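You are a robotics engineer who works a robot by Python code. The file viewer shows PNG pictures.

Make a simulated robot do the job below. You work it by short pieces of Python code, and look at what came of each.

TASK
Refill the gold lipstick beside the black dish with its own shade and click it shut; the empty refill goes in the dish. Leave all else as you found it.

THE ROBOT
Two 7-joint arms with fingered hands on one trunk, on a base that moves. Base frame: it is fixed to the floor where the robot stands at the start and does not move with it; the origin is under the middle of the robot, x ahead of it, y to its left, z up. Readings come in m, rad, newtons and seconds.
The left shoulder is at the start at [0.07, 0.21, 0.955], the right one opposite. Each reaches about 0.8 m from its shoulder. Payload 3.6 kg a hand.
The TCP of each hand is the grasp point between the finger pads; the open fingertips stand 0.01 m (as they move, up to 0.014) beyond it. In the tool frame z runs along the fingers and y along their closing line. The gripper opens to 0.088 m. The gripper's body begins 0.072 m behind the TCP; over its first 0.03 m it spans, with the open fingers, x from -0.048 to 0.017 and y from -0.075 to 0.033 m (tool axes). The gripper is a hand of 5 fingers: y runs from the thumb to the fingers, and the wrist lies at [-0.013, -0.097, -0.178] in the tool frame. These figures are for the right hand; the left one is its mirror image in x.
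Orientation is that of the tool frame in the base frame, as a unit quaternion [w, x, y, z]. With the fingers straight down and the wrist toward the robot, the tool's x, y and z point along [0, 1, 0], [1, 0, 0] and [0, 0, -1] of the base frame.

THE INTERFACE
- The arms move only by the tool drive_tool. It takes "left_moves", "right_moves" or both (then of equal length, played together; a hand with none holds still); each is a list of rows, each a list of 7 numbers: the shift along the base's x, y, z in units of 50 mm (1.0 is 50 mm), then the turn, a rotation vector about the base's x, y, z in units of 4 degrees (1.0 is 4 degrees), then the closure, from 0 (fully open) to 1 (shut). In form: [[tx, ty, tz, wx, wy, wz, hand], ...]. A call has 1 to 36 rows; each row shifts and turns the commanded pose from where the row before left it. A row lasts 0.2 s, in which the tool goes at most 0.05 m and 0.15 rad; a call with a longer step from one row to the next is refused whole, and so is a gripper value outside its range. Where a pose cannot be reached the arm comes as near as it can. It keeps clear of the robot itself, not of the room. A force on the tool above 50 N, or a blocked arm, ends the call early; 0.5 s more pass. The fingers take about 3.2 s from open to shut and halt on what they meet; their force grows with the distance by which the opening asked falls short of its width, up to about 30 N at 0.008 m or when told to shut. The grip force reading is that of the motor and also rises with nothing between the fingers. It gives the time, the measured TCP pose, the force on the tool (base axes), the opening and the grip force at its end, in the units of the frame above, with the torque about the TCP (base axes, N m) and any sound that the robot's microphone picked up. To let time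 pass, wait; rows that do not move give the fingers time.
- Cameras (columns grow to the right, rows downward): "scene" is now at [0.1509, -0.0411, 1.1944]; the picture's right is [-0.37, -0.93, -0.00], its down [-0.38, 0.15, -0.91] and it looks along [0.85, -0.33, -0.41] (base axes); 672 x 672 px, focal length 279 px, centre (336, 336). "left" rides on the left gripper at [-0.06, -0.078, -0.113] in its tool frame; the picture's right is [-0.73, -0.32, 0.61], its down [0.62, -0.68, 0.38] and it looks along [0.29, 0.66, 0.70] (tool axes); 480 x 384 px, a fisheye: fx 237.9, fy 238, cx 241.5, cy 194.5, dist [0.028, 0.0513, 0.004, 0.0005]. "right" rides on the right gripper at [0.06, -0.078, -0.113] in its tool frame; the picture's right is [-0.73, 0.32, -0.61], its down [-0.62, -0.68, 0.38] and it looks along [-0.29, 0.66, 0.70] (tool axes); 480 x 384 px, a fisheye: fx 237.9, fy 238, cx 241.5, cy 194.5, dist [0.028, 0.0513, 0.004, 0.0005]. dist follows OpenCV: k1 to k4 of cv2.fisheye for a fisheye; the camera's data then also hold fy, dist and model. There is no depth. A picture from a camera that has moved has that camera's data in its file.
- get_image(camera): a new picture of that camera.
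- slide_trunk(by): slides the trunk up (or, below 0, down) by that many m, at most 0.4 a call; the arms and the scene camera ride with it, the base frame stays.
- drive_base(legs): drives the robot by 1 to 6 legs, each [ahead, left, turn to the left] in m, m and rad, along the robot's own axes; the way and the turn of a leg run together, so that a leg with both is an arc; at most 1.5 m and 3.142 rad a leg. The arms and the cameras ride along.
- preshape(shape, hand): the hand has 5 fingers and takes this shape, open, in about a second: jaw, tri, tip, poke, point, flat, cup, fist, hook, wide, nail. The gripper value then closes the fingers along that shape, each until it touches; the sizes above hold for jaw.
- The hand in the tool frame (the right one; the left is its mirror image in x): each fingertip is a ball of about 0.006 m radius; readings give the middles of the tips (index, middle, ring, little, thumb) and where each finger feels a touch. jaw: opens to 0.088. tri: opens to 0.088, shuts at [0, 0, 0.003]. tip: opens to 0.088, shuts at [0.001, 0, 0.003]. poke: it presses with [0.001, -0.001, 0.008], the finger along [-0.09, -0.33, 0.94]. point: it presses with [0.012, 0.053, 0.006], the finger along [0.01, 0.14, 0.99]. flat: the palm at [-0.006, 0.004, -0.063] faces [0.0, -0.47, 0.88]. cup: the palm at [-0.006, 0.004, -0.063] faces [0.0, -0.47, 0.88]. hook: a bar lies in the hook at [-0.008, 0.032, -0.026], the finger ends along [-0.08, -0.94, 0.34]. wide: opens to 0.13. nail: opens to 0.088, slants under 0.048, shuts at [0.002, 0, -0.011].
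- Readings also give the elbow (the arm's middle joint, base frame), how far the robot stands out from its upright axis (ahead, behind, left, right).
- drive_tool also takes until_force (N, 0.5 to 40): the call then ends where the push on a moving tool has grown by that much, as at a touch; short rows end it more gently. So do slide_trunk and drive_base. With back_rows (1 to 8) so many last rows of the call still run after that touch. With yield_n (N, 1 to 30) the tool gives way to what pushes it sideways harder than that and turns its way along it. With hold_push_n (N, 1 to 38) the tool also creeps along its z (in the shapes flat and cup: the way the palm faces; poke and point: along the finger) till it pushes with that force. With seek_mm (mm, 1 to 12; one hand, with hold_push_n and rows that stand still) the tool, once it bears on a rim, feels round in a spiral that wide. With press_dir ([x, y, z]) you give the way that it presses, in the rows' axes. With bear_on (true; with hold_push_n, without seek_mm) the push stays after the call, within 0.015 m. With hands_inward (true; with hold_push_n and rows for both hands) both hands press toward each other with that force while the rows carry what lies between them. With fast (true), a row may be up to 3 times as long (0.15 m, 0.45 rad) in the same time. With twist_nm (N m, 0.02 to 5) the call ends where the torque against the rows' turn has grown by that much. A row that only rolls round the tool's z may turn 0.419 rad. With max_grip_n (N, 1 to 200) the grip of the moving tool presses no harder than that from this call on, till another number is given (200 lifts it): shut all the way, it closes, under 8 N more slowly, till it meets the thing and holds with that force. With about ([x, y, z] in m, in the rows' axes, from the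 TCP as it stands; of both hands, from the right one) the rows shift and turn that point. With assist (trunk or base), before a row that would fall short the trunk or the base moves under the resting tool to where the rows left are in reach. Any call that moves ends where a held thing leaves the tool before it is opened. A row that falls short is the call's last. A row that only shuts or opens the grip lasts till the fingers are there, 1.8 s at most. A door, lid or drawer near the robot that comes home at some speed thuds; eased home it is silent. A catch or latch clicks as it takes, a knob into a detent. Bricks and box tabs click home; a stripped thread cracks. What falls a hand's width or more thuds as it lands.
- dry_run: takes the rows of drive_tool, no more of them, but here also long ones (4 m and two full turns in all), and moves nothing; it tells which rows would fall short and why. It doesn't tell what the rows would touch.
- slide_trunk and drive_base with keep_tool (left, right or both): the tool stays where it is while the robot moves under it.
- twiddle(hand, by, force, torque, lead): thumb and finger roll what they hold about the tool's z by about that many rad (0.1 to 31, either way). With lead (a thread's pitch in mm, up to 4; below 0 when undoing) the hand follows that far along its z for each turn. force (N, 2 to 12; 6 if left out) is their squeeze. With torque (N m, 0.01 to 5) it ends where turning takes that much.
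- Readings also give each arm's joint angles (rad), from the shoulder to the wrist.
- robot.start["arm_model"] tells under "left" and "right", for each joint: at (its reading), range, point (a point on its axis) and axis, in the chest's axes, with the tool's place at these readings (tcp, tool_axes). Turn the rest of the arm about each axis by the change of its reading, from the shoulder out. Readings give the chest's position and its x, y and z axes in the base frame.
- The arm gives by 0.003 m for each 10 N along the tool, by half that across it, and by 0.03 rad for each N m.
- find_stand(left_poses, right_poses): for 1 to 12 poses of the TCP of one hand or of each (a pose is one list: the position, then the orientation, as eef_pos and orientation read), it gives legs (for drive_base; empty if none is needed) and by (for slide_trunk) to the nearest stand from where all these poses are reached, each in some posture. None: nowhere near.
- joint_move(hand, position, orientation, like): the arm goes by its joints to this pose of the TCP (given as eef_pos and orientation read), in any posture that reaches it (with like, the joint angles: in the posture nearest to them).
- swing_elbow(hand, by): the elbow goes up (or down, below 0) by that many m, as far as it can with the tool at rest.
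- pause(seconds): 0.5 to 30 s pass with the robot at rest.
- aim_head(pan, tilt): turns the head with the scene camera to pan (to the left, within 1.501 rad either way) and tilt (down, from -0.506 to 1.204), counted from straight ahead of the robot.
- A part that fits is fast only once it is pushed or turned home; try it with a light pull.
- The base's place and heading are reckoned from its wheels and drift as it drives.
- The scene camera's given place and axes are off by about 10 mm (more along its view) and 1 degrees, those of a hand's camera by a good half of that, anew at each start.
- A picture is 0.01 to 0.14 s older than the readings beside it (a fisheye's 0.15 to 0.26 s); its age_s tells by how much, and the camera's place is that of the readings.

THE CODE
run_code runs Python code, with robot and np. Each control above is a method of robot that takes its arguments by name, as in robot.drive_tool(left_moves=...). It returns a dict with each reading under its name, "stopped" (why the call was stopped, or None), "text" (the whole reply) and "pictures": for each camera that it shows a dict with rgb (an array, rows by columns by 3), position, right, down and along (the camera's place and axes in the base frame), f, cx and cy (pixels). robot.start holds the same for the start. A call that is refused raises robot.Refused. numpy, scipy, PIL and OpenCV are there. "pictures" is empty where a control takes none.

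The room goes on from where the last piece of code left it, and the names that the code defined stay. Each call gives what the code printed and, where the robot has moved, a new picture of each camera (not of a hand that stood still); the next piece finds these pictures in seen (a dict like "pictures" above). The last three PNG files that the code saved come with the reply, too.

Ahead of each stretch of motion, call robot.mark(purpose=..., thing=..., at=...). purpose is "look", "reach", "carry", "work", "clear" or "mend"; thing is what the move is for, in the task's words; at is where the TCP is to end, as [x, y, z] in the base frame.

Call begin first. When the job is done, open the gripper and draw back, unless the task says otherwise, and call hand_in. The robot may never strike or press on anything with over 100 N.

Request:
begin()

```text
The code runs in /workdir/runs/start0.
time: 0.0
left_eef_pos: [0.5654, -0.0421, 1.1399]
left_orientation: [-0.001, 0.706, 0.708, 0.0]
left_ft_force: [-0.1, -0.3, -1.1]
left_ft_torque: [0.01, 0.0, 0.0]
left_gripper_width: 0.0878
left_gripper_force: 0.1
left_shape: jaw
left_fingertips: [[-0.0045, 0.0485, 0.002], [0.0091, 0.05, 0.0027], [0.0236, 0.0503, 0.0003], [0.0365, 0.0482, -0.0162], [0.0001, -0.0504, 0.0008]]
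left_joint angles: [2.548, -0.218, -2.382, 0.613, 2.487, -1.407, 0.609]
left_elbow: [0.2547, 0.123, 1.1846]
right_eef_pos: [0.3647, -0.4364, 1.0446]
right_orientation: [-0.001, 0.707, 0.707, 0.0]
right_ft_force: [-0.5, -0.2, -0.1]
right_ft_torque: [-0.03, 0.01, 0.02]
right_gripper_width: 0.0877
right_gripper_force: 0.0
right_shape: jaw
right_fingertips: [[0.0041, 0.0487, 0.0012], [-0.0094, 0.05, 0.0036], [-0.0225, 0.0499, -0.0006], [-0.0356, 0.0487, -0.0157], [0.0003, -0.0496, 0.0011]]
right_joint angles: [0.641, 2.014, -0.044, 1.847, 1.988, -1.41, 0.232]
right_elbow: [0.0181, -0.4909, 1.0761]
trunk travel left (down, up): [-0.491, 0.449]
robot x, y, heading: [0.0005, -0.0019, 0.001]
stands out: [0.629, 0.267, 0.272, 0.56]
chest position: [0.0016, -0.001, 0.9551]
chest axes: [[1.0, 0.0, -0.0018], [0.0, 1.0, 0.0019], [0.0018, -0.0019, 1.0]]
head pan, tilt: [-0.375, 0.422]
at 0 s; pictures: scene, right, left
```

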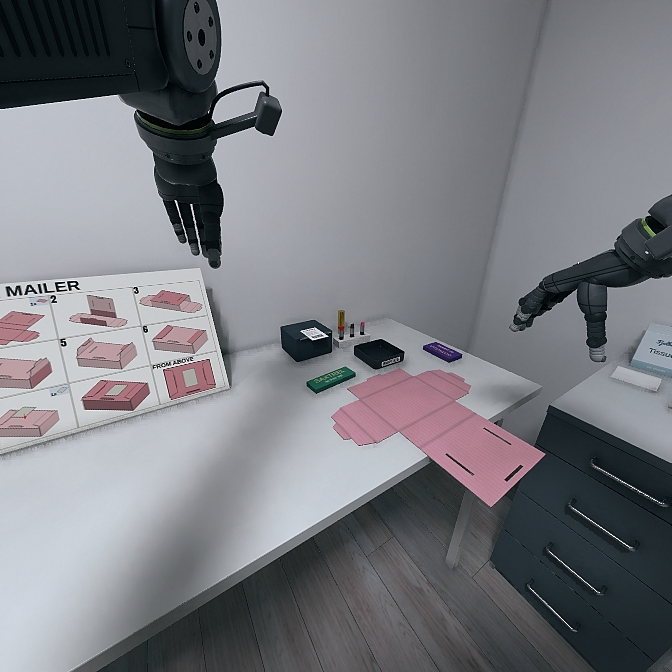

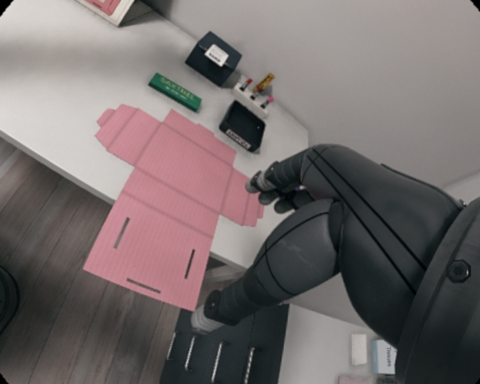

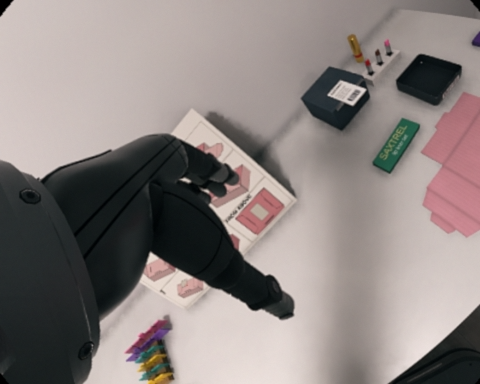

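```python
from PIL import Image
import cv2, json
print(robot.start.keys())
P=robot.start['pictures']
for k,v in P.items():
    print(k,{a:b for a,b in v.items() if a!='rgb'})
def crop(pic,box,s,name):
    rgb=pic['rgb'] if isinstance(pic,dict) else pic
    im=Image.fromarray(np.asarray(rgb).astype(np.uint8)).crop(box)
    im=im.resize((int(im.width*s),int(im.height*s)),Image.BICUBIC); im.save(name)
crop(P['scene'],(270,290,470,410),5,'a.png')
crop(P['left'],(290,10,480,140),5,'b.png')
crop(P['right'],(170,20,320,170),6,'c.png')
print(robot.start['arm_model'])
print([m for m in dir(robot) if not m.startswith('_')])
```

```text
dict_keys(['stopped', 'text', 'time', 'left_eef_pos', 'left_orientation', 'left_ft_force', 'left_ft_torque', 'left_gripper_width', 'left_gripper_force', 'left_shape', 'left_fingertips', 'left_joint angles', 'left_elbow', 'right_eef_pos', 'right_orientation', 'right_ft_force', 'right_ft_torque', 'right_gripper_width', 'right_gripper_force', 'right_shape', 'right_fingertips', 'right_joint angles', 'right_elbow', 'trunk travel left (down, up)', 'robot x, y, heading', 'stands out', 'chest position', 'chest axes', 'head pan, tilt', 'pictures', 'arm_model'])
scene {'position': array([ 0.1509, -0.0411,  1.1944]), 'right': array([-0.366 , -0.9306, -0.0011]), 'down': array([-0.3828,  0.1517, -0.9113]), 'along': array([ 0.8482, -0.3331, -0.4117]), 'f': 279.4, 'cx': 336.0, 'cy': 336.0, 'age_s': 0.027}
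right {'position': array([ 0.2878, -0.3783,  1.1577]), 'right': array([ 0.3228, -0.7268,  0.6064]), 'down': array([-0.6827, -0.6226, -0.3826]), 'along': array([ 0.6556, -0.2904, -0.697 ]), 'f': 237.9, 'cx': 241.5, 'cy': 194.5, 'fy': 238.0, 'dist': array([0.028 , 0.0513, 0.004 , 0.0005]), 'model': 'fisheye', 'age_s': 0.199}
left {'position': array([ 0.4869, -0.1034,  1.2538]), 'right': array([-0.3218, -0.7275, -0.606 ]), 'down': array([-0.6826,  0.6218, -0.384 ]), 'along': array([ 0.6561,  0.29  , -0.6967]), 'f': 237.9, 'cx': 241.5, 'cy': 194.5, 'fy': 238.0, 'dist': array([0.028 , 0.0513, 0.004 , 0.0005]), 'model': 'fisheye', 'age_s': 0.227}
{'left': {'at': [2.54801, -0.21852, -2.38203, 0.61226, 2.48762, -1.40708, 0.60964], 'range': [[-1.15192, 2.96706], [-0.40143, 2.56563], [-2.56563, 2.56563], [0.03491, 2.51327], [-2.86234, 2.86234], [-1.41372, 1.41372], [-3.00197, 3.00197]], 'point': [[0.0683, 0.1442, 0.0], [0.0683, 0.2121, -0.0001], [0.1184, 0.1923, 0.0745], [0.2504, 0.1265, 0.2332], [0.3165, 0.0865, 0.2929], [0.4637, -0.025, 0.3643], [0.497, -0.0251, 0.3205]], 'axis': [[0.0, -1.0, 0.0019], [-0.8299, 0.0011, 0.5579], [-0.5446, 0.2152, -0.8106], [0.6592, 0.7074, -0.2551], [-0.7437, 0.563, -0.3605], [-0.4554, -0.8214, -0.3434], [-0.604, 0.0017, 0.797]], 'slides': [False, False, False, False, False, False, False], 'tcp': [0.5611, -0.038, 0.1868], 'tool_axes': [[-0.0012, 1.0, -0.003], [1.0, 0.0012, 0.0028], [0.0028, -0.003, -1.0]]}, 'right': {'at': [0.64123, 2.01411, -0.04311, 1.84656, 1.98793, -1.41092, 0.23283], 'range': [[-1.15192, 2.96706], [-0.40143, 2.56563], [-2.56563, 2.56563], [0.03491, 2.51327], [-2.86234, 2.86234], [-1.41372, 1.41372], [-3.00197, 3.00197]], 'point': [[0.0682, -0.1405, 0.0005], [0.0682, -0.2085, 0.0007], [0.0446, -0.2915, 0.0324], [0.0133, -0.4859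, 0.123], [0.0929, -0.49, 0.1794], [0.2636, -0.4446, 0.269], [0.2968, -0.4447, 0.2251]], 'axis': [[0.0, -1.0, 0.0019], [-0.8002, -0.0011, -0.5997], [-0.2572, -0.9027, 0.3449], [-0.5067, 0.4299, 0.7473], [0.8618, 0.229, 0.4525], [0.1839, -0.9726, 0.1421], [0.6039, -0.0023, -0.7971]], 'slides': [False, False, False, False, False, False, False], 'tcp': [0.3609, -0.4325, 0.0914], 'tool_axes': [[0.0, 1.0, -0.0029], [1.0, 0.0, 0.0026], [0.0026, -0.0029, -1.0]]}}
['Refused', 'start']
at 0 s; pictures: a.png, b.png, c.png
```

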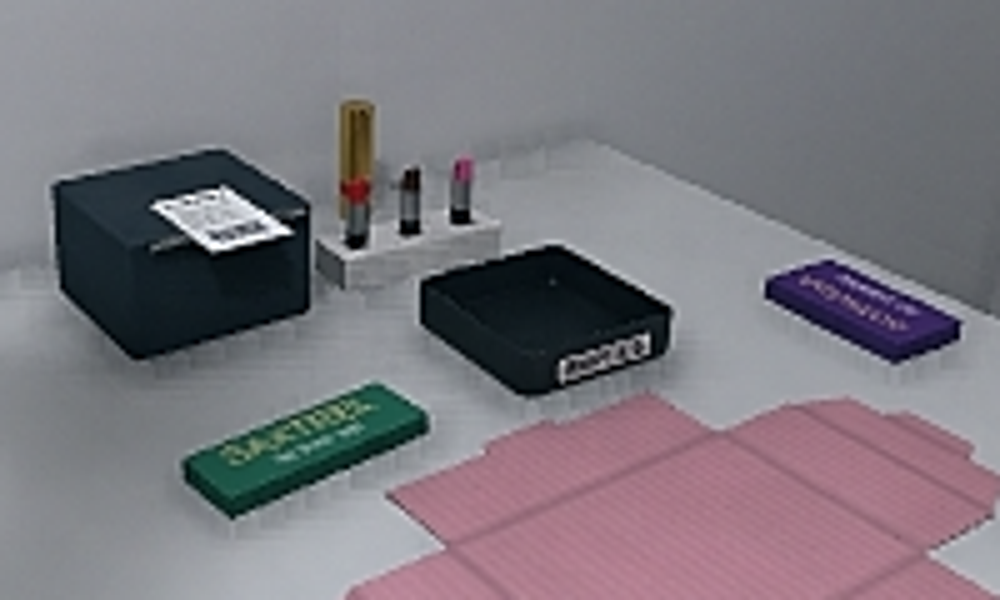

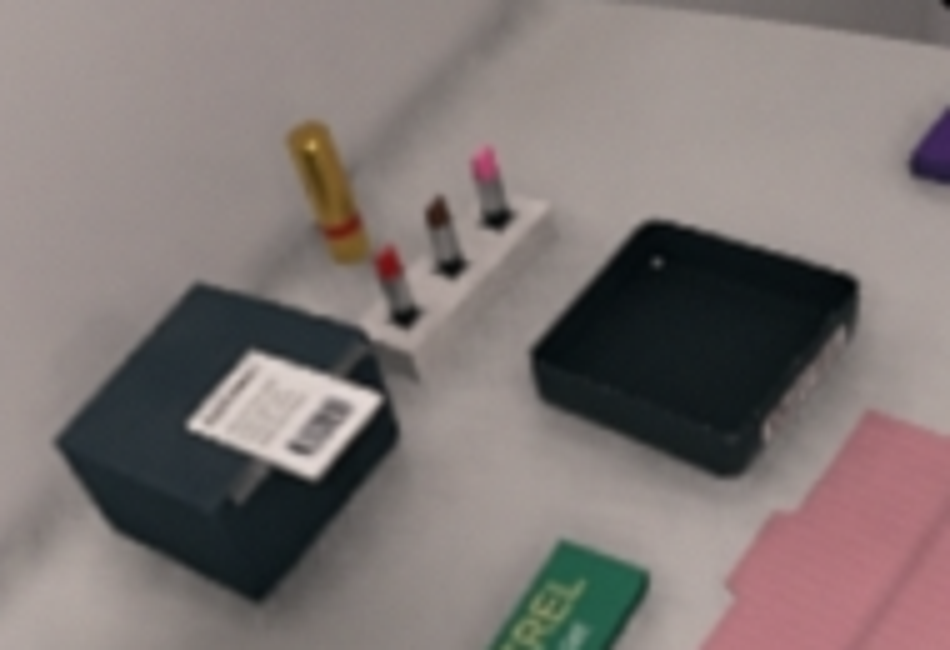

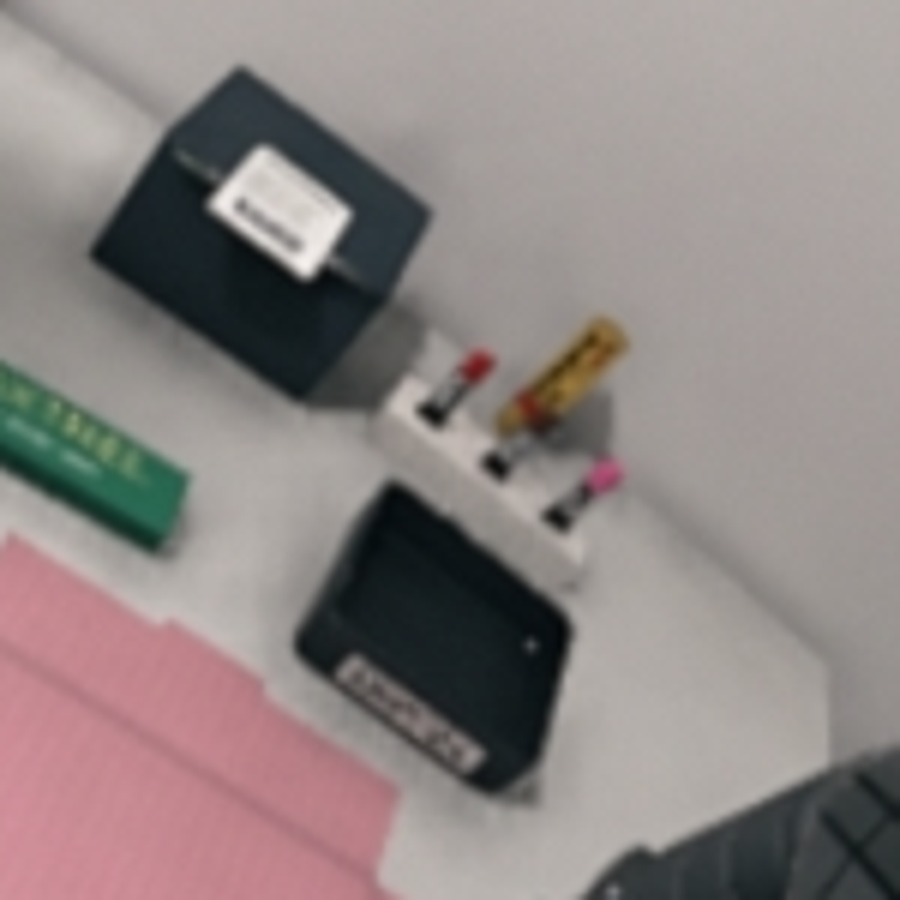

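```python
from scipy.spatial.transform import Rotation as Rot
from scipy.optimize import least_squares
np.set_printoptions(precision=4,suppress=True,linewidth=160)
def ray(p,u,v):
    if p.get('model')=='fisheye':
        x=(u-p['cx'])/p['f']; y=(v-p['cy'])/p['fy']; rd=np.hypot(x,y); k=p['dist']; th=rd
        for _ in range(20):
            f=th*(1+k[0]*th**2+k[1]*th**4+k[2]*th**6+k[3]*th**8)-rd
            df=1+3*k[0]*th**2+5*k[1]*th**4+7*k[2]*th**6+9*k[3]*th**8
            th-=f/df
        d=np.array([x/max(rd,1e-9)*np.sin(th),y/max(rd,1e-9)*np.sin(th),np.cos(th)])
    else:
        d=np.array([(u-p['cx'])/p['f'],(v-p['cy'])/p['f'],1.]); d/=np.linalg.norm(d)
    w=d[0]*p['right']+d[1]*p['down']+d[2]*p['along']
    return np.array(p['position']),w/np.linalg.norm(w)
def proj(p,X):
    d=np.array(X)-p['position']; x,y,z=d@p['right'],d@p['down'],d@p['along']
    if p.get('model')=='fisheye':
        r=np.hypot(x,y); th=np.arctan2(r,z); k=p['dist']
        rd=th*(1+k[0]*th**2+k[1]*th**4+k[2]*th**6+k[3]*th**8)
        return np.array([p['cx']+p['f']*rd*x/max(r,1e-9),p['cy']+p['fy']*rd*y/max(r,1e-9)])
    return np.array([p['cx']+p['f']*x/z,p['cy']+p['f']*y/z])
def tri(obs):
    A=np.zeros((3,3));b=np.zeros(3);R=[]
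    for p,u,v in obs:
        o,d=ray(p,u,v);M=np.eye(3)-np.outer(d,d);A+=M;b+=M@o;R.append((o,M))
    X=np.linalg.solve(A,b)
    return X,[round(float(np.linalg.norm(M@(X-o))),4) for o,M in R]
def onz(p,u,v,z):
    o,d=ray(p,u,v);return o+d*(z-o[2])/d[2]
S=lambda x,y:(P['scene'],270+x/5-.5,290+y/5-.5)
L=lambda x,y:(P['left'],290+x/5-.5,10+y/5-.5)
R=lambda x,y:(P['right'],170+x/6-.5,20+y/6-.5)
print('cap top',tri([S(357,103),L(309,134),R(610,330)]))
print('case bottom',tri([L(349,252),R(512,420)]))
print('red',tri([S(356,185),L(386,254),R(484,358)]))
print('red base',tri([S(357,245),L(405,317),R(432,412)]))
print('brown base',tri([S(410,232),L(452,268),R(497,465)]))
print('pink',tri([S(463,161),L(484,152),R(612,468)]))
print('pink base',tri([S(460,221),L(498,219),R(557,518)]))
print('dish corners',tri([S(422,277),L(533,352),R(395,482)]),tri([S(555,245),L(650,222),R(572,625)]),tri([S(672,310),L(858,280),R(525,775)]),tri([S(525,358),L(742,440),R(325,620)]))
print('box top',tri([S(55,185),L(58,440),R(242,68)]),tri([S(222,150),L(198,283),R(432,212)]),tri([S(308,200),L(365,330),R(385,298)]))
print('box bot',tri([S(138,358),L(258,600),R(92,255)]),tri([S(310,312),L(398,435),R(302,400)]))
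print('mailer',tri([S(648,394),L(872,410),R(398,790)]))
print('table corner',tri([S(590,140),R(828,665)]))
```

```text
cap top (array([ 1.0104, -0.4096,  0.8813]), [0.0143, 0.0121, 0.0035])
case bottom (array([ 0.9946, -0.4085,  0.8166]), [0.001, 0.001])
red (array([ 0.9263, -0.3742,  0.8575]), [0.0148, 0.0125, 0.0043])
red base (array([ 0.9281, -0.3747,  0.8148]), [0.0146, 0.0121, 0.0055])
brown base (array([ 0.9334, -0.4155,  0.8152]), [0.0145, 0.0114, 0.0057])
pink (array([ 0.9344, -0.4549,  0.8598]), [0.0144, 0.0119, 0.0039])
pink base (array([ 0.9383, -0.456 ,  0.8151]), [0.015, 0.0119, 0.0053])
dish corners (array([ 0.8472, -0.3848,  0.8232]), [0.0129, 0.0123, 0.0018]) (array([ 0.8646, -0.4882,  0.8205]), [0.0134, 0.0108, 0.0039]) (array([ 0.7607, -0.5054,  0.818 ]), [0.0106, 0.0112, 0.0006]) (array([ 0.7422, -0.4001,  0.8183]), [0.0136, 0.0127, 0.0018])
box top (array([ 0.9721, -0.1887,  0.8656]), [0.014, 0.0139, 0.0037]) (array([ 0.992 , -0.3042,  0.8674]), [0.0142, 0.0129, 0.0038]) (array([ 0.8849, -0.3247,  0.8679]), [0.0124, 0.0118, 0.0018])
box bot (array([ 0.8685, -0.2096,  0.7917]), [0.0127, 0.0132, 0.0038]) (array([ 0.891 , -0.3263,  0.7917]), [0.0137, 0.0118, 0.0056])
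mailer (array([ 0.7256, -0.4687,  0.7908]), [0.0123, 0.0113, 0.0031])
table corner (array([ 1.1548, -0.6795,  0.7671]), [0.0097, 0.0097])
at 0 s; pictures: none, as the robot has not moved
```

```python
s=P['scene']
for n,(u,v) in dict(edgeL=(75,665),edgeM=(300,532),cornerR=(543,386),far=(388,318),m1=(492,506),m2=(546,454),m3=(357,446),wall=(228,358)).items():
    print(n,onz(s,u,v,0.78))
for n,(u,v) in dict(leg=(452,566),cab1=(492,562),cab2=(600,672)).items():
    print(n,onz(s,u,v,0.0))
r=P['right']
for n,(u,v) in dict(e1=(0,132),e2=(110,202),e3=(213,256),e4=(245,265),m1=(83,269),m2=(195,311),far=(308,131)).items():
    print(n,onz(r,u,v,0.79))
print('cab top', tri([(s,549,405),(r,289,305)]))
crop(s,(336,280,672,672),3,'a.png')
crop(r,(0,0,480,384),2.5,'b.png')
crop(P['left'],(0,0,480,384),2.5,'c.png')
```

```text
edgeL [0.3574 0.1586 0.78  ]
edgeM [ 0.3981 -0.0832  0.78  ]
cornerR [ 0.517  -0.7577  0.78  ]
far [ 1.0951 -0.6466  0.78  ]
m1 [ 0.327 -0.367  0.78 ]
m2 [ 0.3647 -0.5444  0.78  ]
m3 [ 0.5112 -0.2257  0.78  ]
wall [ 0.9741 -0.008   0.78  ]
leg [ 0.5425 -0.6521  0.    ]
cab1 [ 0.4982 -0.7996  0.    ]
cab2 [ 0.1842 -0.8565  0.    ]
e1 [ 0.4036 -0.1259  0.79  ]
e2 [ 0.4364 -0.3342  0.79  ]
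e3 [ 0.4711 -0.5325  0.79  ]
e4 [ 0.4948 -0.6027  0.79  ]
m1 [ 0.3295 -0.3639  0.79  ]
m2 [ 0.3674 -0.5452  0.79  ]
far [ 1.126  -0.6716  0.79  ]
cab top (array([ 0.5349, -0.8619,  0.6743]), [0.0033, 0.0033])
at 0 s; pictures: a.png, b.png, c.png
```

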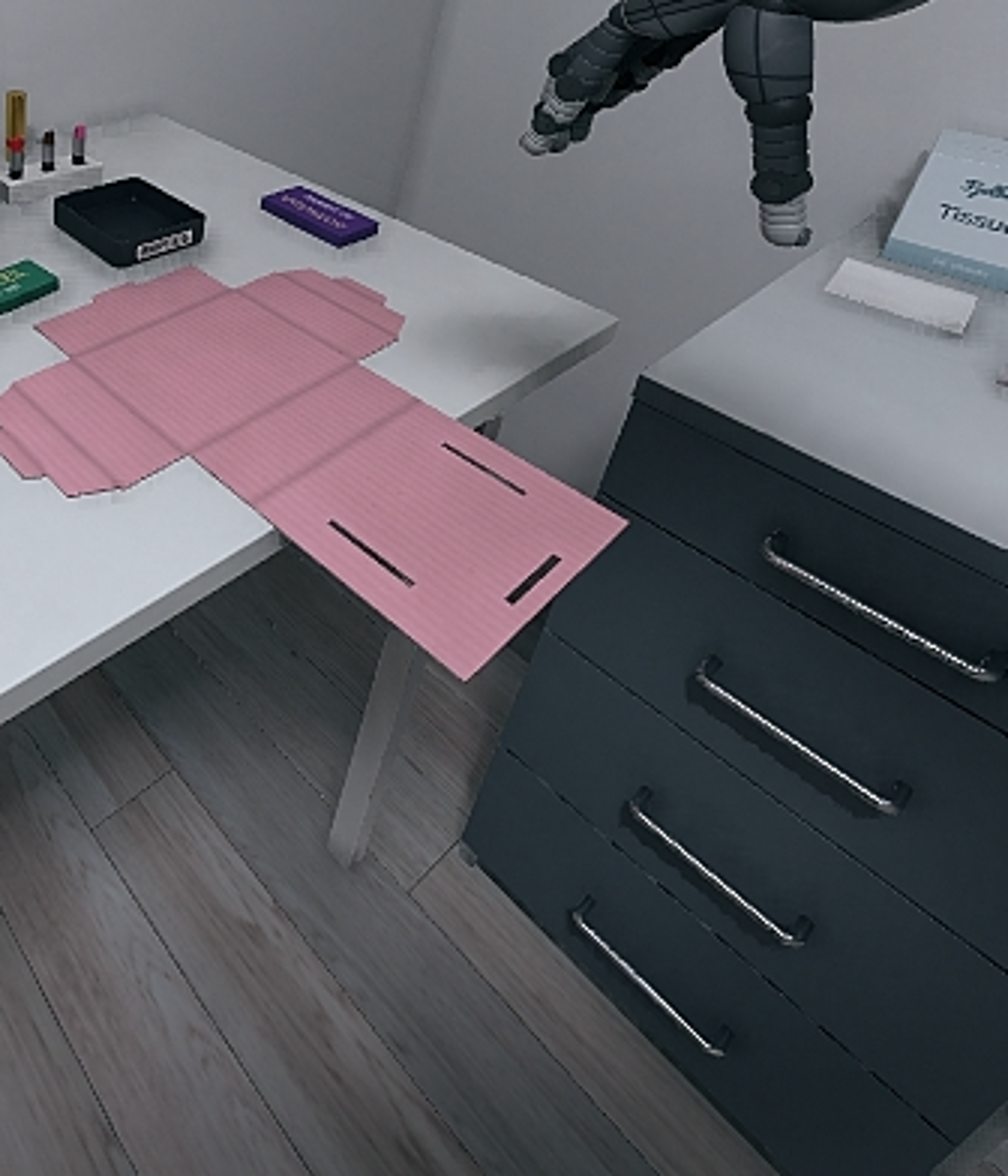

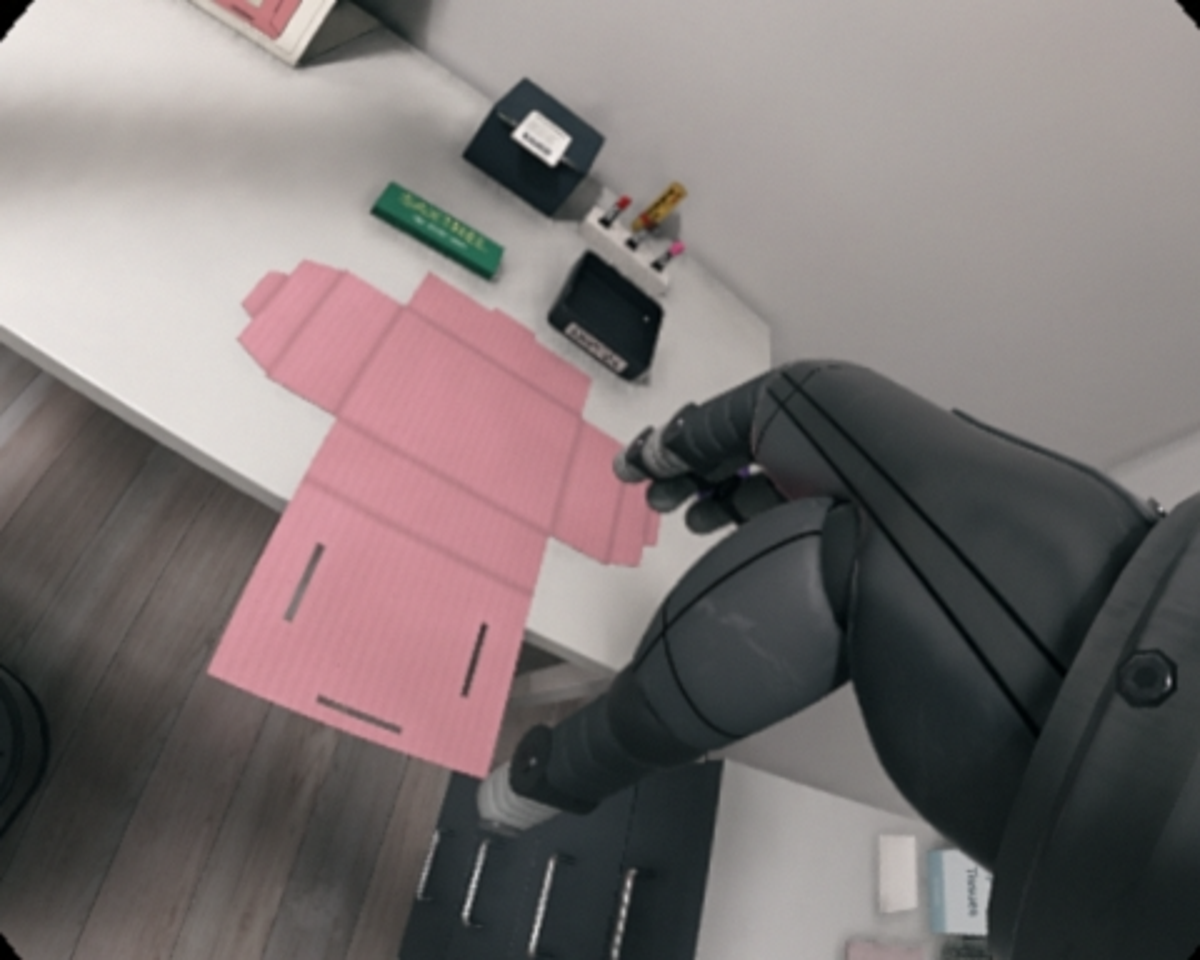

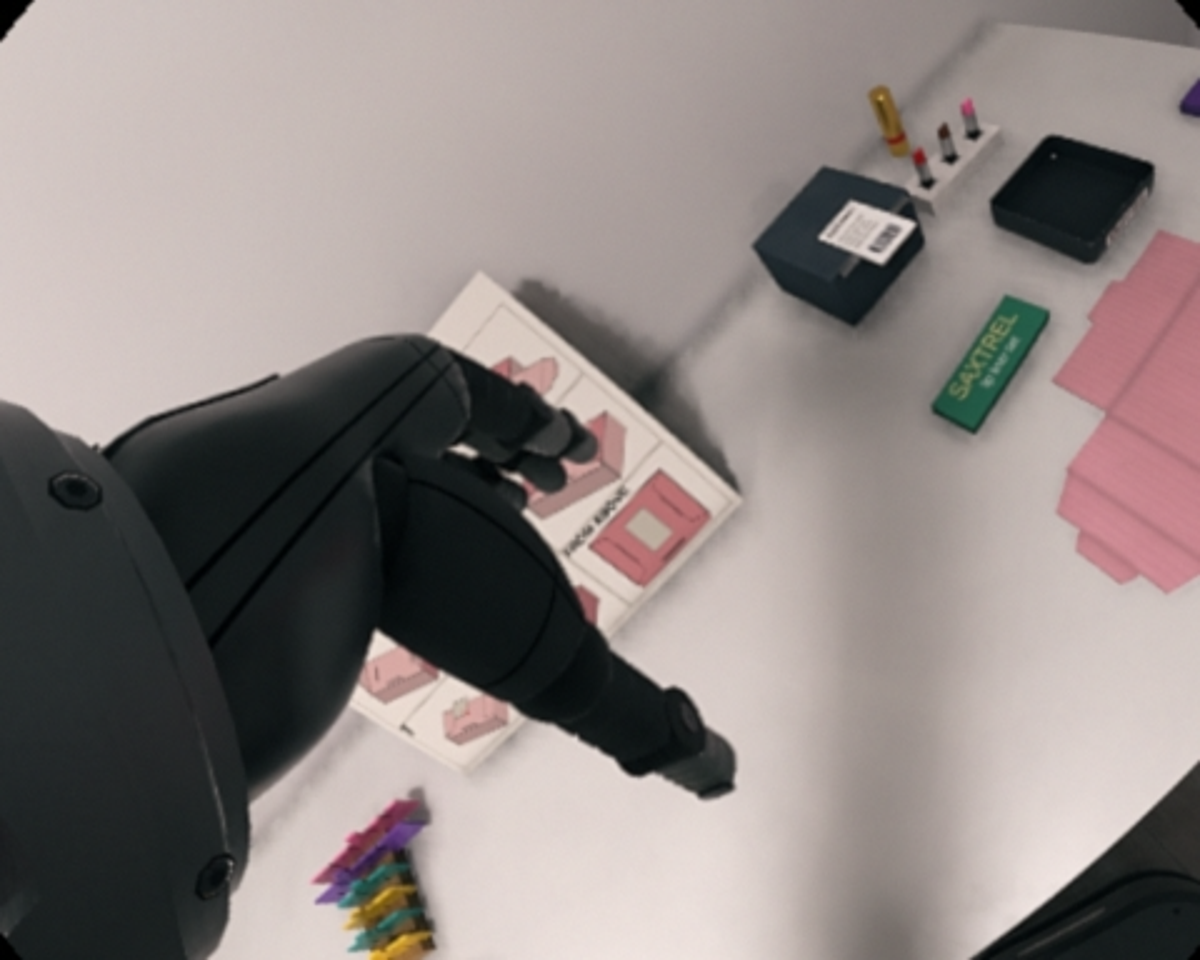

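```python
def q_of(Rm):
    x,y,z,w=Rot.from_matrix(Rm).as_quat();return [float(w),float(x),float(y),float(z)]
def R_of(q): return Rot.from_quat([q[1],q[2],q[3],q[0]]).as_matrix()
Rdown=np.array([[0,1,0],[1,0,0],[0,0,-1.]]).T
def Rz(a): return Rot.from_euler('z',a,degrees=True).as_matrix()
def Ry(a): return Rot.from_euler('y',a,degrees=True).as_matrix()
def Rx(a): return Rot.from_euler('x',a,degrees=True).as_matrix()
for yaw in (0,10,-15):
    q=q_of(Rz(yaw)@Rdown)
    r=robot.find_stand(right_poses=[[1.0,-0.41,0.86]+q,[1.0,-0.41,0.95]+q,[0.925,-0.375,0.835]+q,[0.8,-0.44,0.84]+q])
    print(yaw,r)
```

```text
0 {'stopped': None, 'text': 'legs: [[0.375, -0.075, 0.0]]\nby: 0.1', 'legs': [[0.375, -0.075, 0.0]], 'by': 0.1, 'pictures': {}}
10 {'stopped': None, 'text': 'legs: [[0.375, -0.15, 0.0]]\nby: 0.1', 'legs': [[0.375, -0.15, 0.0]], 'by': 0.1, 'pictures': {}}
-15 {'stopped': None, 'text': 'legs: [[0.375, -0.075, 0.0]]\nby: 0.1', 'legs': [[0.375, -0.075, 0.0]], 'by': 0.1, 'pictures': {}}
at 0 s; pictures: scene
```

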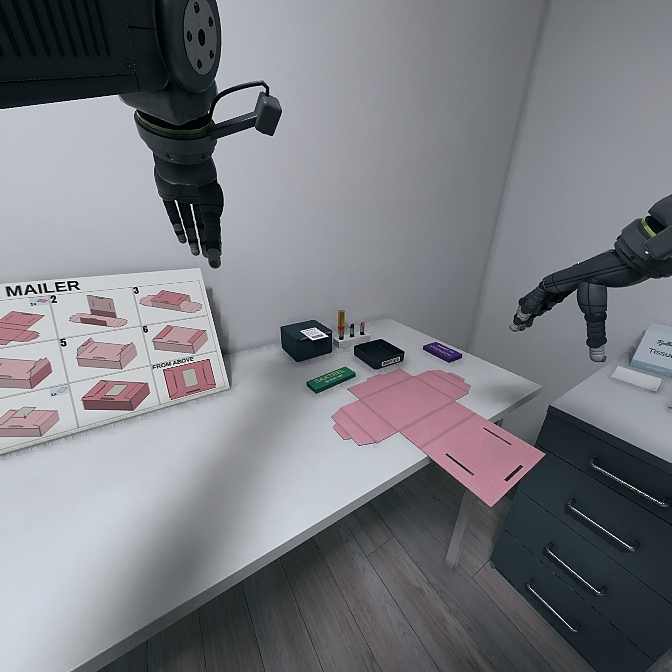

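```python
robot.mark(purpose="look",thing="room between the trunk and the table",at=[0.3647,-0.4364,1.0446])
r=robot.aim_head(pan=-0.375,tilt=1.2)
print(r['text'])
```

```text
time: 1.5
left_eef_pos: [0.5654, -0.0418, 1.1394]
left_orientation: [-0.001, 0.706, 0.708, 0.001]
left_ft_force: [-0.6, 0.0, 0.5]
left_ft_torque: [-0.03, -0.01, -0.01]
left_gripper_width: 0.0878
left_gripper_force: 0.1
left_shape: jaw
left_fingertips: [[-0.0045, 0.0485, 0.002], [0.0091, 0.05, 0.0027], [0.0236, 0.0503, 0.0003], [0.0365, 0.0482, -0.0162], [0.0001, -0.0504, 0.0008]]
left_joint angles: [2.548, -0.218, -2.382, 0.616, 2.487, -1.407, 0.611]
left_elbow: [0.2524, 0.1236, 1.1866]
right_eef_pos: [0.3644, -0.4365, 1.0449]
right_orientation: [-0.001, 0.707, 0.707, 0.0]
right_ft_force: [0.3, 0.0, 0.1]
right_ft_torque: [0.0, -0.01, 0.0]
right_gripper_width: 0.0877
right_gripper_force: 0.1
right_shape: jaw
right_fingertips: [[0.0041, 0.0487, 0.0012], [-0.0094, 0.05, 0.0036], [-0.0225, 0.0499, -0.0006], [-0.0356, 0.0487, -0.0157], [0.0003, -0.0496, 0.0011]]
right_joint angles: [0.641, 2.014, -0.042, 1.845, 1.99, -1.412, 0.232]
right_elbow: [0.0181, -0.4909, 1.0761]
trunk travel left (down, up): [-0.491, 0.449]
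robot x, y, heading: [0.0005, -0.0019, 0.001]
stands out: [0.629, 0.267, 0.272, 0.56]
chest position: [0.0016, -0.001, 0.9551]
chest axes: [[1.0, 0.0, -0.0018], [0.0, 1.0, 0.0019], [0.0018, -0.0019, 1.0]]
head pan, tilt: [-0.375, 1.199]
at 2 s; pictures: scene
```

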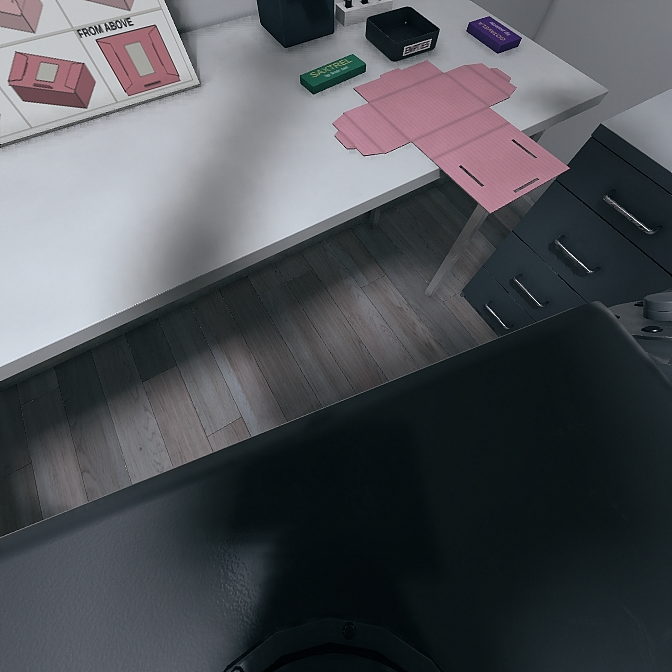

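```python
s2=seen['scene']
print({a:b for a,b in s2.items() if a!='rgb'})
for z in (1.0,1.02,1.04): print(onz(s2,330,405,z),onz(s2,598,302,z))
print('edge',onz(s2,0,365,0.785),onz(s2,440,168,0.785),onz(s2,607,91,0.785))
l=P['left']
for z in (0.15,0.25,0.35): print('base seen',onz(l,445,352,z),onz(l,470,372,z),onz(l,460,383,z),onz(l,479,362,z))
crop(np.clip((l['rgb']/255.)**0.5*255,0,255),(360,300,480,384),8,'a.png')
r=robot.dry_run(right_moves=[[0,0,-8,0,0,0,0],[0,8.7,0,0,0,22.5,0]]+[[-1,0,0,0,0,0,0]]*8)
print(r)
```

```text
{'position': array([ 0.1092, -0.0246,  1.1259]), 'right': array([-0.366 , -0.9306, -0.0011]), 'down': array([-0.8677,  0.3417, -0.3609]), 'along': array([ 0.3362, -0.1311, -0.9326]), 'f': 279.4, 'cx': 336.0, 'cy': 336.0, 'age_s': 0.039}
[ 0.1252 -0.0279  1.    ] [ 0.1232 -0.1725  1.    ]
[ 0.1227 -0.0274  1.02  ] [ 0.1209 -0.149   1.02  ]
[ 0.1201 -0.0268  1.04  ] [ 0.1187 -0.1255  1.04  ]
edge [0.3507 0.3356 0.785 ] [ 0.4528 -0.3498  0.785 ] [ 0.5191 -0.7611  0.785 ]
base seen [ 0.2503 -0.111   0.15  ] [ 0.1464 -0.1471  0.15  ] [ 0.1303 -0.0966  0.15  ] [ 0.1601 -0.1927  0.15  ]
base seen [ 0.2717 -0.1103  0.25  ] [ 0.1773 -0.1431  0.25  ] [ 0.1626 -0.0972  0.25  ] [ 0.1897 -0.1846  0.25  ]
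base seen [ 0.2932 -0.1096  0.35  ] [ 0.2081 -0.1392  0.35  ] [ 0.1949 -0.0978  0.35  ] [ 0.2193 -0.1765  0.35  ]
{'stopped': None, 'text': 'right hand would fall short: row 5, 6, 7, 8, 9, 10 (row 5: joint 4 at its end (1 is at the shoulder); short by 0.01 m and 0.0 rad; no clear posture reaches the last pose from here; it does with the base 0.0 m ahead and 0.1 to the left and the trunk moved by 0.15; with assist the robot looks for a place from which the rows are in reach)\nright fingertips at the last pose, as now bent (base frame): [[-0.041, 0.049, 0.642], [-0.027, 0.05, 0.641], [-0.013, 0.05, 0.644], [0.0, 0.048, 0.66], [-0.036, -0.05, 0.643]]', 'right hand would fall short': 'row 5, 6, 7, 8, 9, 10 (row 5: joint 4 at its end (1 is at the shoulder); short by 0.01 m and 0.0 rad; no clear posture reaches the last pose from here; it does with the base 0.0 m ahead and 0.1 to the left and the trunk moved by 0.15; with assist the robot looks for a place from which the rows are in reach)', 'right fingertips at the last pose, as now bent (base frame)': [[-0.041, 0.049, 0.642], [-0.027, 0.05, 0.641], [-0.013, 0.05, 0.644], [0.0, 0.048, 0.66], [-0.036, -0.05, 0.643]], 'pictures': {}}
at 2 s; pictures: scene, a.png
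```

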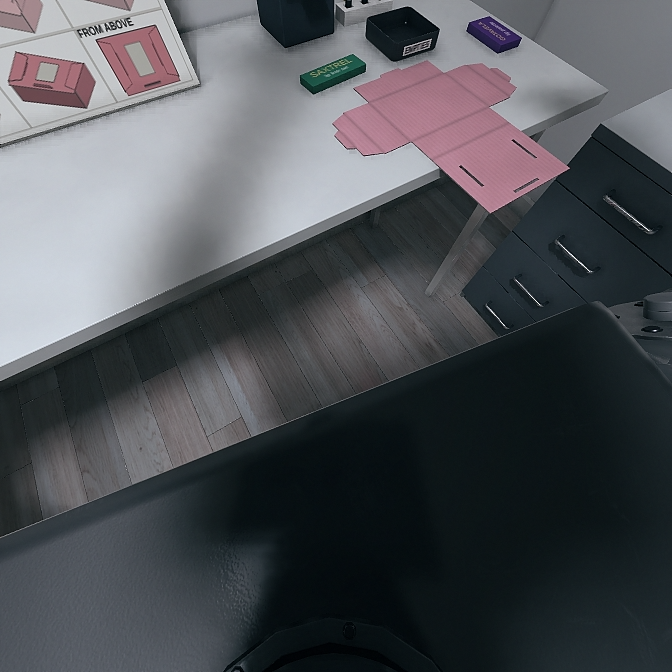

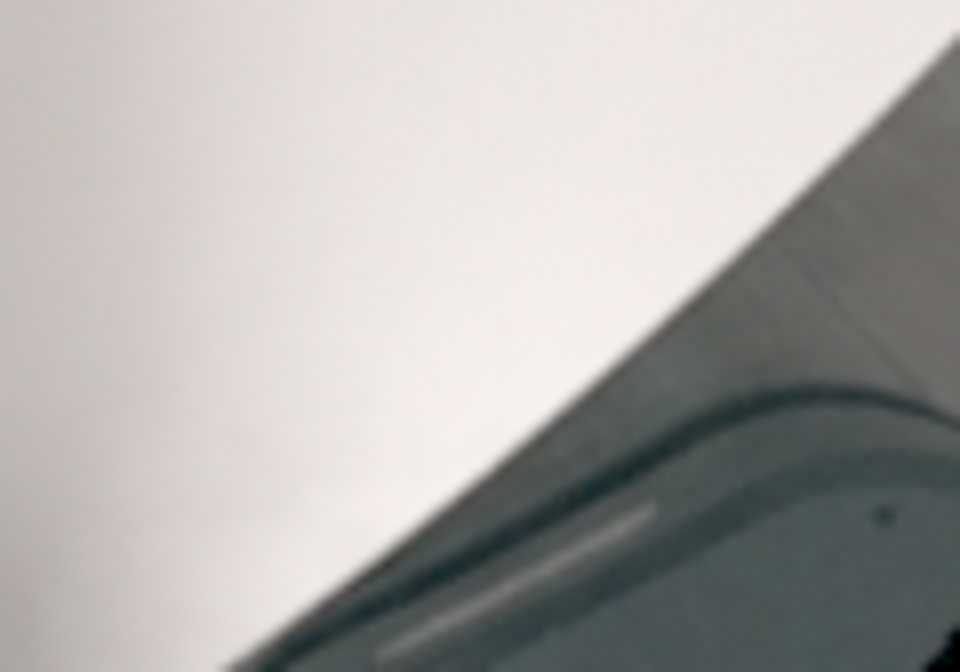

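```python
cur=dict(robot.start)
def pose(h,c=None):
    c=c or cur
    return np.array(c[h+'_eef_pos']),R_of(c[h+'_orientation'])
def row(p0,R0,p1,R1,g):
    return list((np.array(p1)-p0)/0.05)+list(np.degrees(Rot.from_matrix(R1@R0.T).as_rotvec())/4)+[g]
p0,R0=pose('right')
# right hand, index up, fingers toward -x
def side(h,yaw,tilt=0):
    z=np.array([1.,0,0]); x=np.array([0,0,1. if h=='right' else -1.]); y=np.cross(z,x)
    return Rz(yaw)@Ry(tilt)@np.array([x,y,z]).T
for zz in (0.93,0.8,0.7,0.6):
    R1=side('right',90);p1=np.array([0.45,-0.1,zz]);R2=side('right',170);p2=np.array([0.24,0.0,zz])
    rows=[row(p0,R0,p1,R1,1),row(p1,R1,p2,R2,1)]+[[-.4,0,0,0,0,0,1]]*16
    r=robot.dry_run(right_moves=rows);print(zz,r['text'][:420])
```

```text
0.93 right hand would fall short: row 7, 8, 9, 10, 11, 12, 13, 14, 15, 16, 17, 18 (row 7: the arm would meet the robot's body; short by 0.01 m and 0.0 rad; no clear posture reaches the last pose from here; it does with the base -0.071 m ahead and 0.071 to the left and the trunk moved by 0.3; with assist the robot looks for a place from which the rows are in reach)
right fingertips at the last pose, as now bent (base frame
0.8 right hand would fall short: row 7, 8, 9, 10, 11, 12, 13, 14, 15, 16, 17, 18 (row 7: the arm would meet the robot's body; short by 0.01 m and 0.0 rad; no clear posture reaches the last pose from here; it does with the base -0.071 m ahead and 0.071 to the left and the trunk moved by 0.15; with assist the robot looks for a place from which the rows are in reach)
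right fingertips at the last pose, as now bent (base fram
0.7 right hand would fall short: row 16, 17, 18 (row 16: the arm would meet the robot's body; short by 0.004 m and 0.0 rad; no clear posture reaches the last pose from here; it does with the base -0.071 m ahead and 0.071 to the left; with assist the robot looks for a place from which the rows are in reach)
right fingertips at the last pose, as now bent (base frame): [[-0.074, 0.05, 0.705], [-0.075, 0.051, 0.691], [-0.072
0.6 right hand would fall short: row 16, 17, 18 (row 16: the arm would meet the robot's body; short by 0.004 m and 0.0 rad; no clear posture reaches the last pose from here; it does with the base -0.071 m ahead and 0.071 to the left; with assist the robot looks for a place from which the rows are in reach)
right fingertips at the last pose, as now bent (base frame): [[-0.074, 0.05, 0.605], [-0.075, 0.051, 0.591], [-0.072
at 2 s; pictures: scene
```

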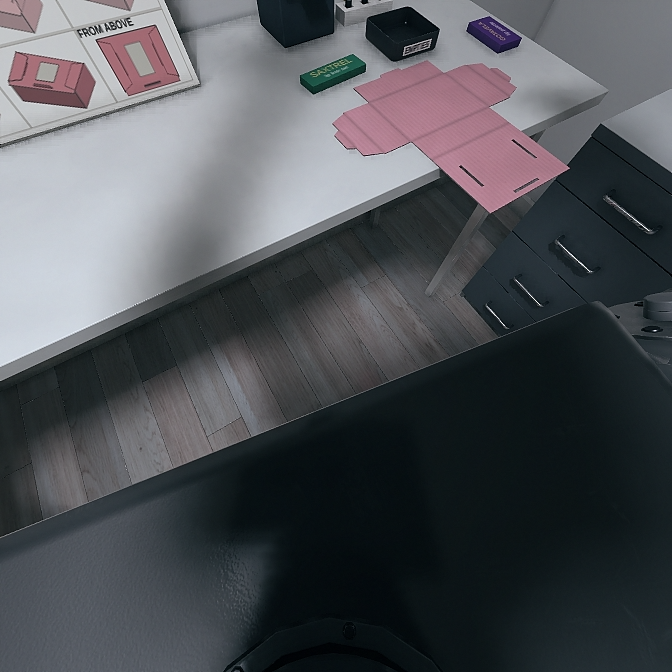

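```python
AM=robot.start['arm_model']
def fk(h,q,pts=False):
    m=AM[h];Rm=np.eye(3);t=np.zeros(3);J=[]
    for i in range(7):
        p=np.array(m['point'][i]);a=np.array(m['axis'][i]);a=a/np.linalg.norm(a)
        J.append(Rm@p+t)
        Ri=Rot.from_rotvec(a*(q[i]-m['at'][i])).as_matrix();ti=p-Ri@p
        t=Rm@ti+t;Rm=Rm@Ri
    p=Rm@np.array(m['tcp'])+t;Rt=Rm@np.array(m['tool_axes']).T
    return (p,Rt,J) if pts else (p,Rt)
def ik(h,p,Rt,chest,q0,w=0.01):
    rg=np.array(AM[h]['range']);mid=rg.mean(1);half=(rg[:,1]-rg[:,0])/2
    def f(q):
        a,b=fk(h,q)
        return np.r_[(a+chest-p)*10,Rot.from_matrix(b@Rt.T).as_rotvec()*2,w*((q-mid)/half)**2]
    s=least_squares(f,np.clip(q0,rg[:,0]+1e-3,rg[:,1]-1e-3),bounds=(rg[:,0],rg[:,1]))
    J=fk(h,s.x,True)[2]
    return s.x,np.linalg.norm(s.fun[:6]),J[3]+chest
for cz in (1.075,1.13):
  chest=np.array([0.34,-0.18,cz]);print('chest',cz)
  for n,p,yaw in [('lip',[1.0,-.41,.865],10),('lip',[1.0,-.41,.865],40),('lipup',[1.0,-.41,.97],40),('red',[.927,-.375,.835],55),('dish',[.8,-.44,.82],45),('hold',[.75,-.14,.93],55),('holdup',[.75,-.14,1.0],55),('cap',[.62,-.15,.84],55)]:
    print(n,yaw,*ik('right',np.array(p),Rz(yaw)@Rdown,chest,np.array([0.64,1.2,0,1.5,1.5,-.8,0.2])))
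  for yaw in (-60,-75,-90):
    for q0 in ([0.5,0.8,0,1.5,0,0.3,0],[0.5,0.8,0,1.5,1.5,0.5,-1.5],[0.5,0.8,0,1.5,-1.5,0.5,1.5]):
        print('L',yaw,*ik('left',np.array([.75,-.14,.88]),side('left',yaw),chest,np.array(q0)))
```

```text
chest 1.075
lip 10 [ 1.4671  0.7591 -1.5126  1.3561  1.1982 -0.9621  0.5217] 2.78236609025216e-05 [ 0.6496 -0.5785  1.0531]
lip 40 [ 1.3928  0.7205 -1.3576  1.1392  1.6242 -0.9874 -0.3566] 3.579773946808014e-05 [ 0.6547 -0.5695  1.0384]
lipup 40 [ 1.6564  0.7131 -1.478   1.1106  1.7632 -1.1173 -0.3278] 5.0929305297651885e-05 [ 0.6579 -0.5672  1.1007]
red 55 [ 1.3085  0.8554 -1.3763  1.4666  1.6698 -0.9516 -0.4515] 3.203470950030277e-05 [ 0.6249 -0.6014  1.0242]
dish 45 [ 0.9433  1.3189 -1.1227  2.0317  1.4476 -0.8492 -0.1314] 2.319303963569673e-05 [ 0.4982 -0.6791  1.0268]
hold 55 [ 1.827   0.521  -1.724   2.1358  1.2952 -0.9345  0.805 ] 3.6204503378521335e-05 [ 0.6803 -0.5161  1.1432]
holdup 55 [ 1.9875  0.5232 -1.6616  2.0804  1.5442 -0.9744  0.7056] 2.9193967536716754e-05 [ 0.6652 -0.5164  1.1874]
cap 55 [ 1.7383  0.3943 -1.9624  2.5133  0.738  -1.0657  1.4271] 0.061849647516532553 [ 0.6993 -0.4814  1.1144]
L -60 [-0.3701  0.2197 -0.3823  2.3834 -0.0875 -0.3932  1.7044] 6.394972152477526e-05 [0.3249 0.0878 0.7835]
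L -60 [ 0.0662  0.7478 -0.9063  2.384   2.2832  0.7572 -0.2874] 9.932544076191297e-05 [0.4426 0.2235 0.8358]
L -60 [-0.3701  0.2197 -0.3823  2.3834 -0.0875 -0.3932  1.7043] 6.394649658503096e-05 [0.3249 0.0878 0.7835]
L -75 [-0.2336  0.4608 -0.3583  2.3264  0.5375 -0.3434  1.3935] 6.189616844735253e-05 [0.3707 0.1588 0.7966]
L -75 [ 0.4131  0.9892 -1.1721  2.3269  2.2217  0.5704  0.0969] 9.676234155975787e-05 [0.4956 0.2733 0.9043]
L -75 [-0.2336  0.4608 -0.3584  2.3264  0.5374 -0.3434  1.3937] 6.18928062013889e-05 [0.3707 0.1588 0.7966]
L -90 [ 0.1127  0.865  -0.6708  2.2094  1.0948 -0.0856  1.2039] 4.168826239431811e-05 [0.4553 0.2534 0.8657]
L -90 [ 0.4698  1.0346 -1.1131  2.2096  1.8063  0.2028  0.6233] 0.00010655966841218096 [0.5012 0.2822 0.9207]
L -90 [ 0.1127  0.865  -0.6708  2.2094  1.0948 -0.0856  1.2039] 4.168816585078832e-05 [0.4553 0.2534 0.8657]
chest 1.13
lip 10 [ 1.3089  0.7343 -1.4281  1.3156  1.092  -0.9054  0.5163] 2.3689052552324203e-05 [ 0.6479 -0.5727  1.0716]
lip 40 [ 1.253   0.6879 -1.2765  1.0931  1.5582 -0.9309 -0.4085] 3.1047640735363715e-05 [ 0.6529 -0.5618  1.06  ]
lipup 40 [ 1.5205  0.728  -1.4202  1.1446  1.6892 -1.0456 -0.3328] 4.186633591584438e-05 [ 0.6562 -0.5711  1.1234]
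red 55 [ 1.1561  0.8169 -1.3051  1.4084  1.604  -0.8986 -0.5111] 2.8126992707058552e-05 [ 0.6223 -0.593   1.0456]
dish 45 [ 0.7595  1.262  -1.0692  1.9656  1.355  -0.7614 -0.165 ] 1.741835851246559e-05 [ 0.4995 -0.6731  1.0558]
hold 55 [ 1.6707  0.5167 -1.7529  2.1389  1.1    -0.9284  0.8482] 4.1030696146932694e-05 [ 0.6881 -0.5151  1.1542]
holdup 55 [ 1.8646  0.5222 -1.7121  2.1287  1.3495 -0.9399  0.7867] 3.454858586310962e-05 [ 0.6774 -0.5163  1.2087]
cap 55 [ 1.4202  0.4526 -1.9521  2.4711  0.5035 -1.1716  1.3026] 0.00011743125424007349 [ 0.691  -0.4984  1.0776]
L -60 [-0.434   0.1637 -0.3375  2.2166  0.1488 -0.1878  1.4238] 5.516509268185554e-05 [0.3058 0.0721 0.8421]
L -60 [-0.0407  0.6928 -0.8748  2.2171  2.0332  0.6304 -0.0913] 7.107454181058017e-05 [0.4172 0.2103 0.8787]
L -60 [-0.434   0.1637 -0.3375  2.2166  0.1489 -0.1878  1.4236] 5.516254913085509e-05 [0.3058 0.0721 0.8421]
L -75 [-0.2542  0.4911 -0.4243  2.1646  0.7233 -0.146   1.1714] 4.6505241471820806e-05 [0.365  0.1657 0.8556]
L -75 [ 0.184   0.8845 -1.0197  2.165   1.9316  0.4371  0.254 ] 7.253664417198192e-05 [0.4627 0.2533 0.9224]
L -75 [-0.2542  0.4911 -0.4243  2.1646  0.7233 -0.146   1.1714] 4.650571774111977e-05 [0.365  0.1657 0.8556]
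L -90 [-0.1422  0.54   -0.3775  2.056   1.7211 -0.3916  0.3085] 2.359152536062659e-05 [0.3975 0.1801 0.8599]
L -90 [-0.1422  0.54   -0.3775  2.056   1.7212 -0.3916  0.3085] 2.359494892172338e-05 [0.3975 0.1801 0.8599]
L -90 [ 0.2722  0.9257 -0.9904  2.0556  1.0217  0.1755  1.2698] 1.7849829615733256e-05 [0.4789 0.2622 0.9375]
at 2 s; pictures: none, as the robot has not moved
```

```python
def upd(r,show=True,hs=('left','right')):
    global cur
    cur.update({k:v for k,v in r.items() if k not in('pictures',)})
    if show:
        print('t',r.get('time'),'stopped:',r['stopped'])
        for ln in r['text'].split('\n'):
            k=ln.split(':')[0]
            if k in('time','trunk travel left (down, up)','chest axes','head pan, tilt','stands out'):continue
            if k.startswith('left_') and 'left' not in hs:continue
            if k.startswith('right_') and 'right' not in hs:continue
            print('  ',ln)
    return r
robot.mark(purpose="reach",thing="gold lipstick",at=[0.3647,-0.4364,1.0446])
r=upd(robot.slide_trunk(by=0.22,keep_tool='both'))
if not r['stopped']:
    robot.mark(purpose="reach",thing="gold lipstick's case",at=[0.42,0.15,0.96])
    r=upd(robot.joint_move(hand='left',position=[0.42,0.15,0.96],orientation=q_of(side('left',-70)),like=[0.0,0.75,-0.7,2.1,1.3,0.1,0.7]))
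```

```text
t 5.3 stopped: None
   left_eef_pos: [0.5646, -0.0418, 1.1384]
   left_orientation: [-0.001, 0.706, 0.708, 0.001]
   left_ft_force: [-0.2, 0.1, -1.1]
   left_ft_torque: [0.01, -0.01, 0.02]
   left_gripper_width: 0.0878
   left_gripper_force: 0.0
   left_shape: jaw
   left_fingertips: [[-0.0045, 0.0485, 0.002], [0.0091, 0.05, 0.0027], [0.0236, 0.0503, 0.0003], [0.0365, 0.0482, -0.0162], [0.0001, -0.0504, 0.0008]]
   left_joint angles: [2.59, -0.18, -2.553, 1.464, 2.335, -0.696, 1.072]
   left_elbow: [0.2464, 0.1393, 1.4171]
   right_eef_pos: [0.3654, -0.4363, 1.0422]
   right_orientation: [-0.001, 0.707, 0.707, 0.0]
   right_ft_force: [0.3, -0.3, 0.7]
   right_ft_torque: [-0.03, 0.03, 0.0]
   right_gripper_width: 0.0877
   right_gripper_force: 0.2
   right_shape: jaw
   right_fingertips: [[0.0041, 0.0487, 0.0012], [-0.0094, 0.05, 0.0036], [-0.0225, 0.0499, -0.0006], [-0.0356, 0.0487, -0.0157], [0.0003, -0.0496, 0.0011]]
   right_joint angles: [0.934, 2.066, -0.97, 2.25, 1.597, -0.791, 0.354]
   right_elbow: [-0.0208, -0.4931, 1.2635]
   robot x, y, heading: [0.0005, -0.0019, 0.001]
   chest position: [0.002, -0.0015, 1.1758]
t 10.0 stopped: None
   left_eef_pos: [0.4201, 0.1515, 0.959]
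   left_orientation: [0.578, 0.406, 0.578, -0.408]
   left_ft_force: [0.8, -0.1, 0.9]
   left_ft_torque: [0.0, -0.01, -0.06]
   left_gripper_width: 0.0878
   left_gripper_force: 0.2
   left_shape: jaw
   left_fingertips: [[-0.0045, 0.0485, 0.002], [0.0091, 0.05, 0.0027], [0.0236, 0.0503, 0.0003], [0.0365, 0.0482, -0.0162], [0.0001, -0.0504, 0.0008]]
   left_joint angles: [-0.159, 1.154, -0.565, 2.246, 1.674, 0.367, 0.705]
   left_elbow: [0.0703, 0.485, 1.0354]
   right_eef_pos: [0.3645, -0.4348, 1.0432]
   right_orientation: [-0.001, 0.707, 0.707, 0.0]
   right_ft_force: [-0.8, 1.1, 0.3]
   right_ft_torque: [0.01, -0.02, -0.02]
   right_gripper_width: 0.0877
   right_gripper_force: 0.0
   right_shape: jaw
   right_fingertips: [[0.0041, 0.0487, 0.0012], [-0.0094, 0.05, 0.0036], [-0.0225, 0.0499, -0.0006], [-0.0356, 0.0487, -0.0157], [0.0003, -0.0496, 0.0011]]
   right_joint angles: [0.948, 2.058, -0.981, 2.244, 1.593, -0.799, 0.353]
   right_elbow: [-0.0196, -0.4928, 1.2583]
   robot x, y, heading: [0.0005, -0.0019, 0.001]
   chest position: [0.0002, -0.0004, 1.1756]
at 10 s; pictures: scene, left
```

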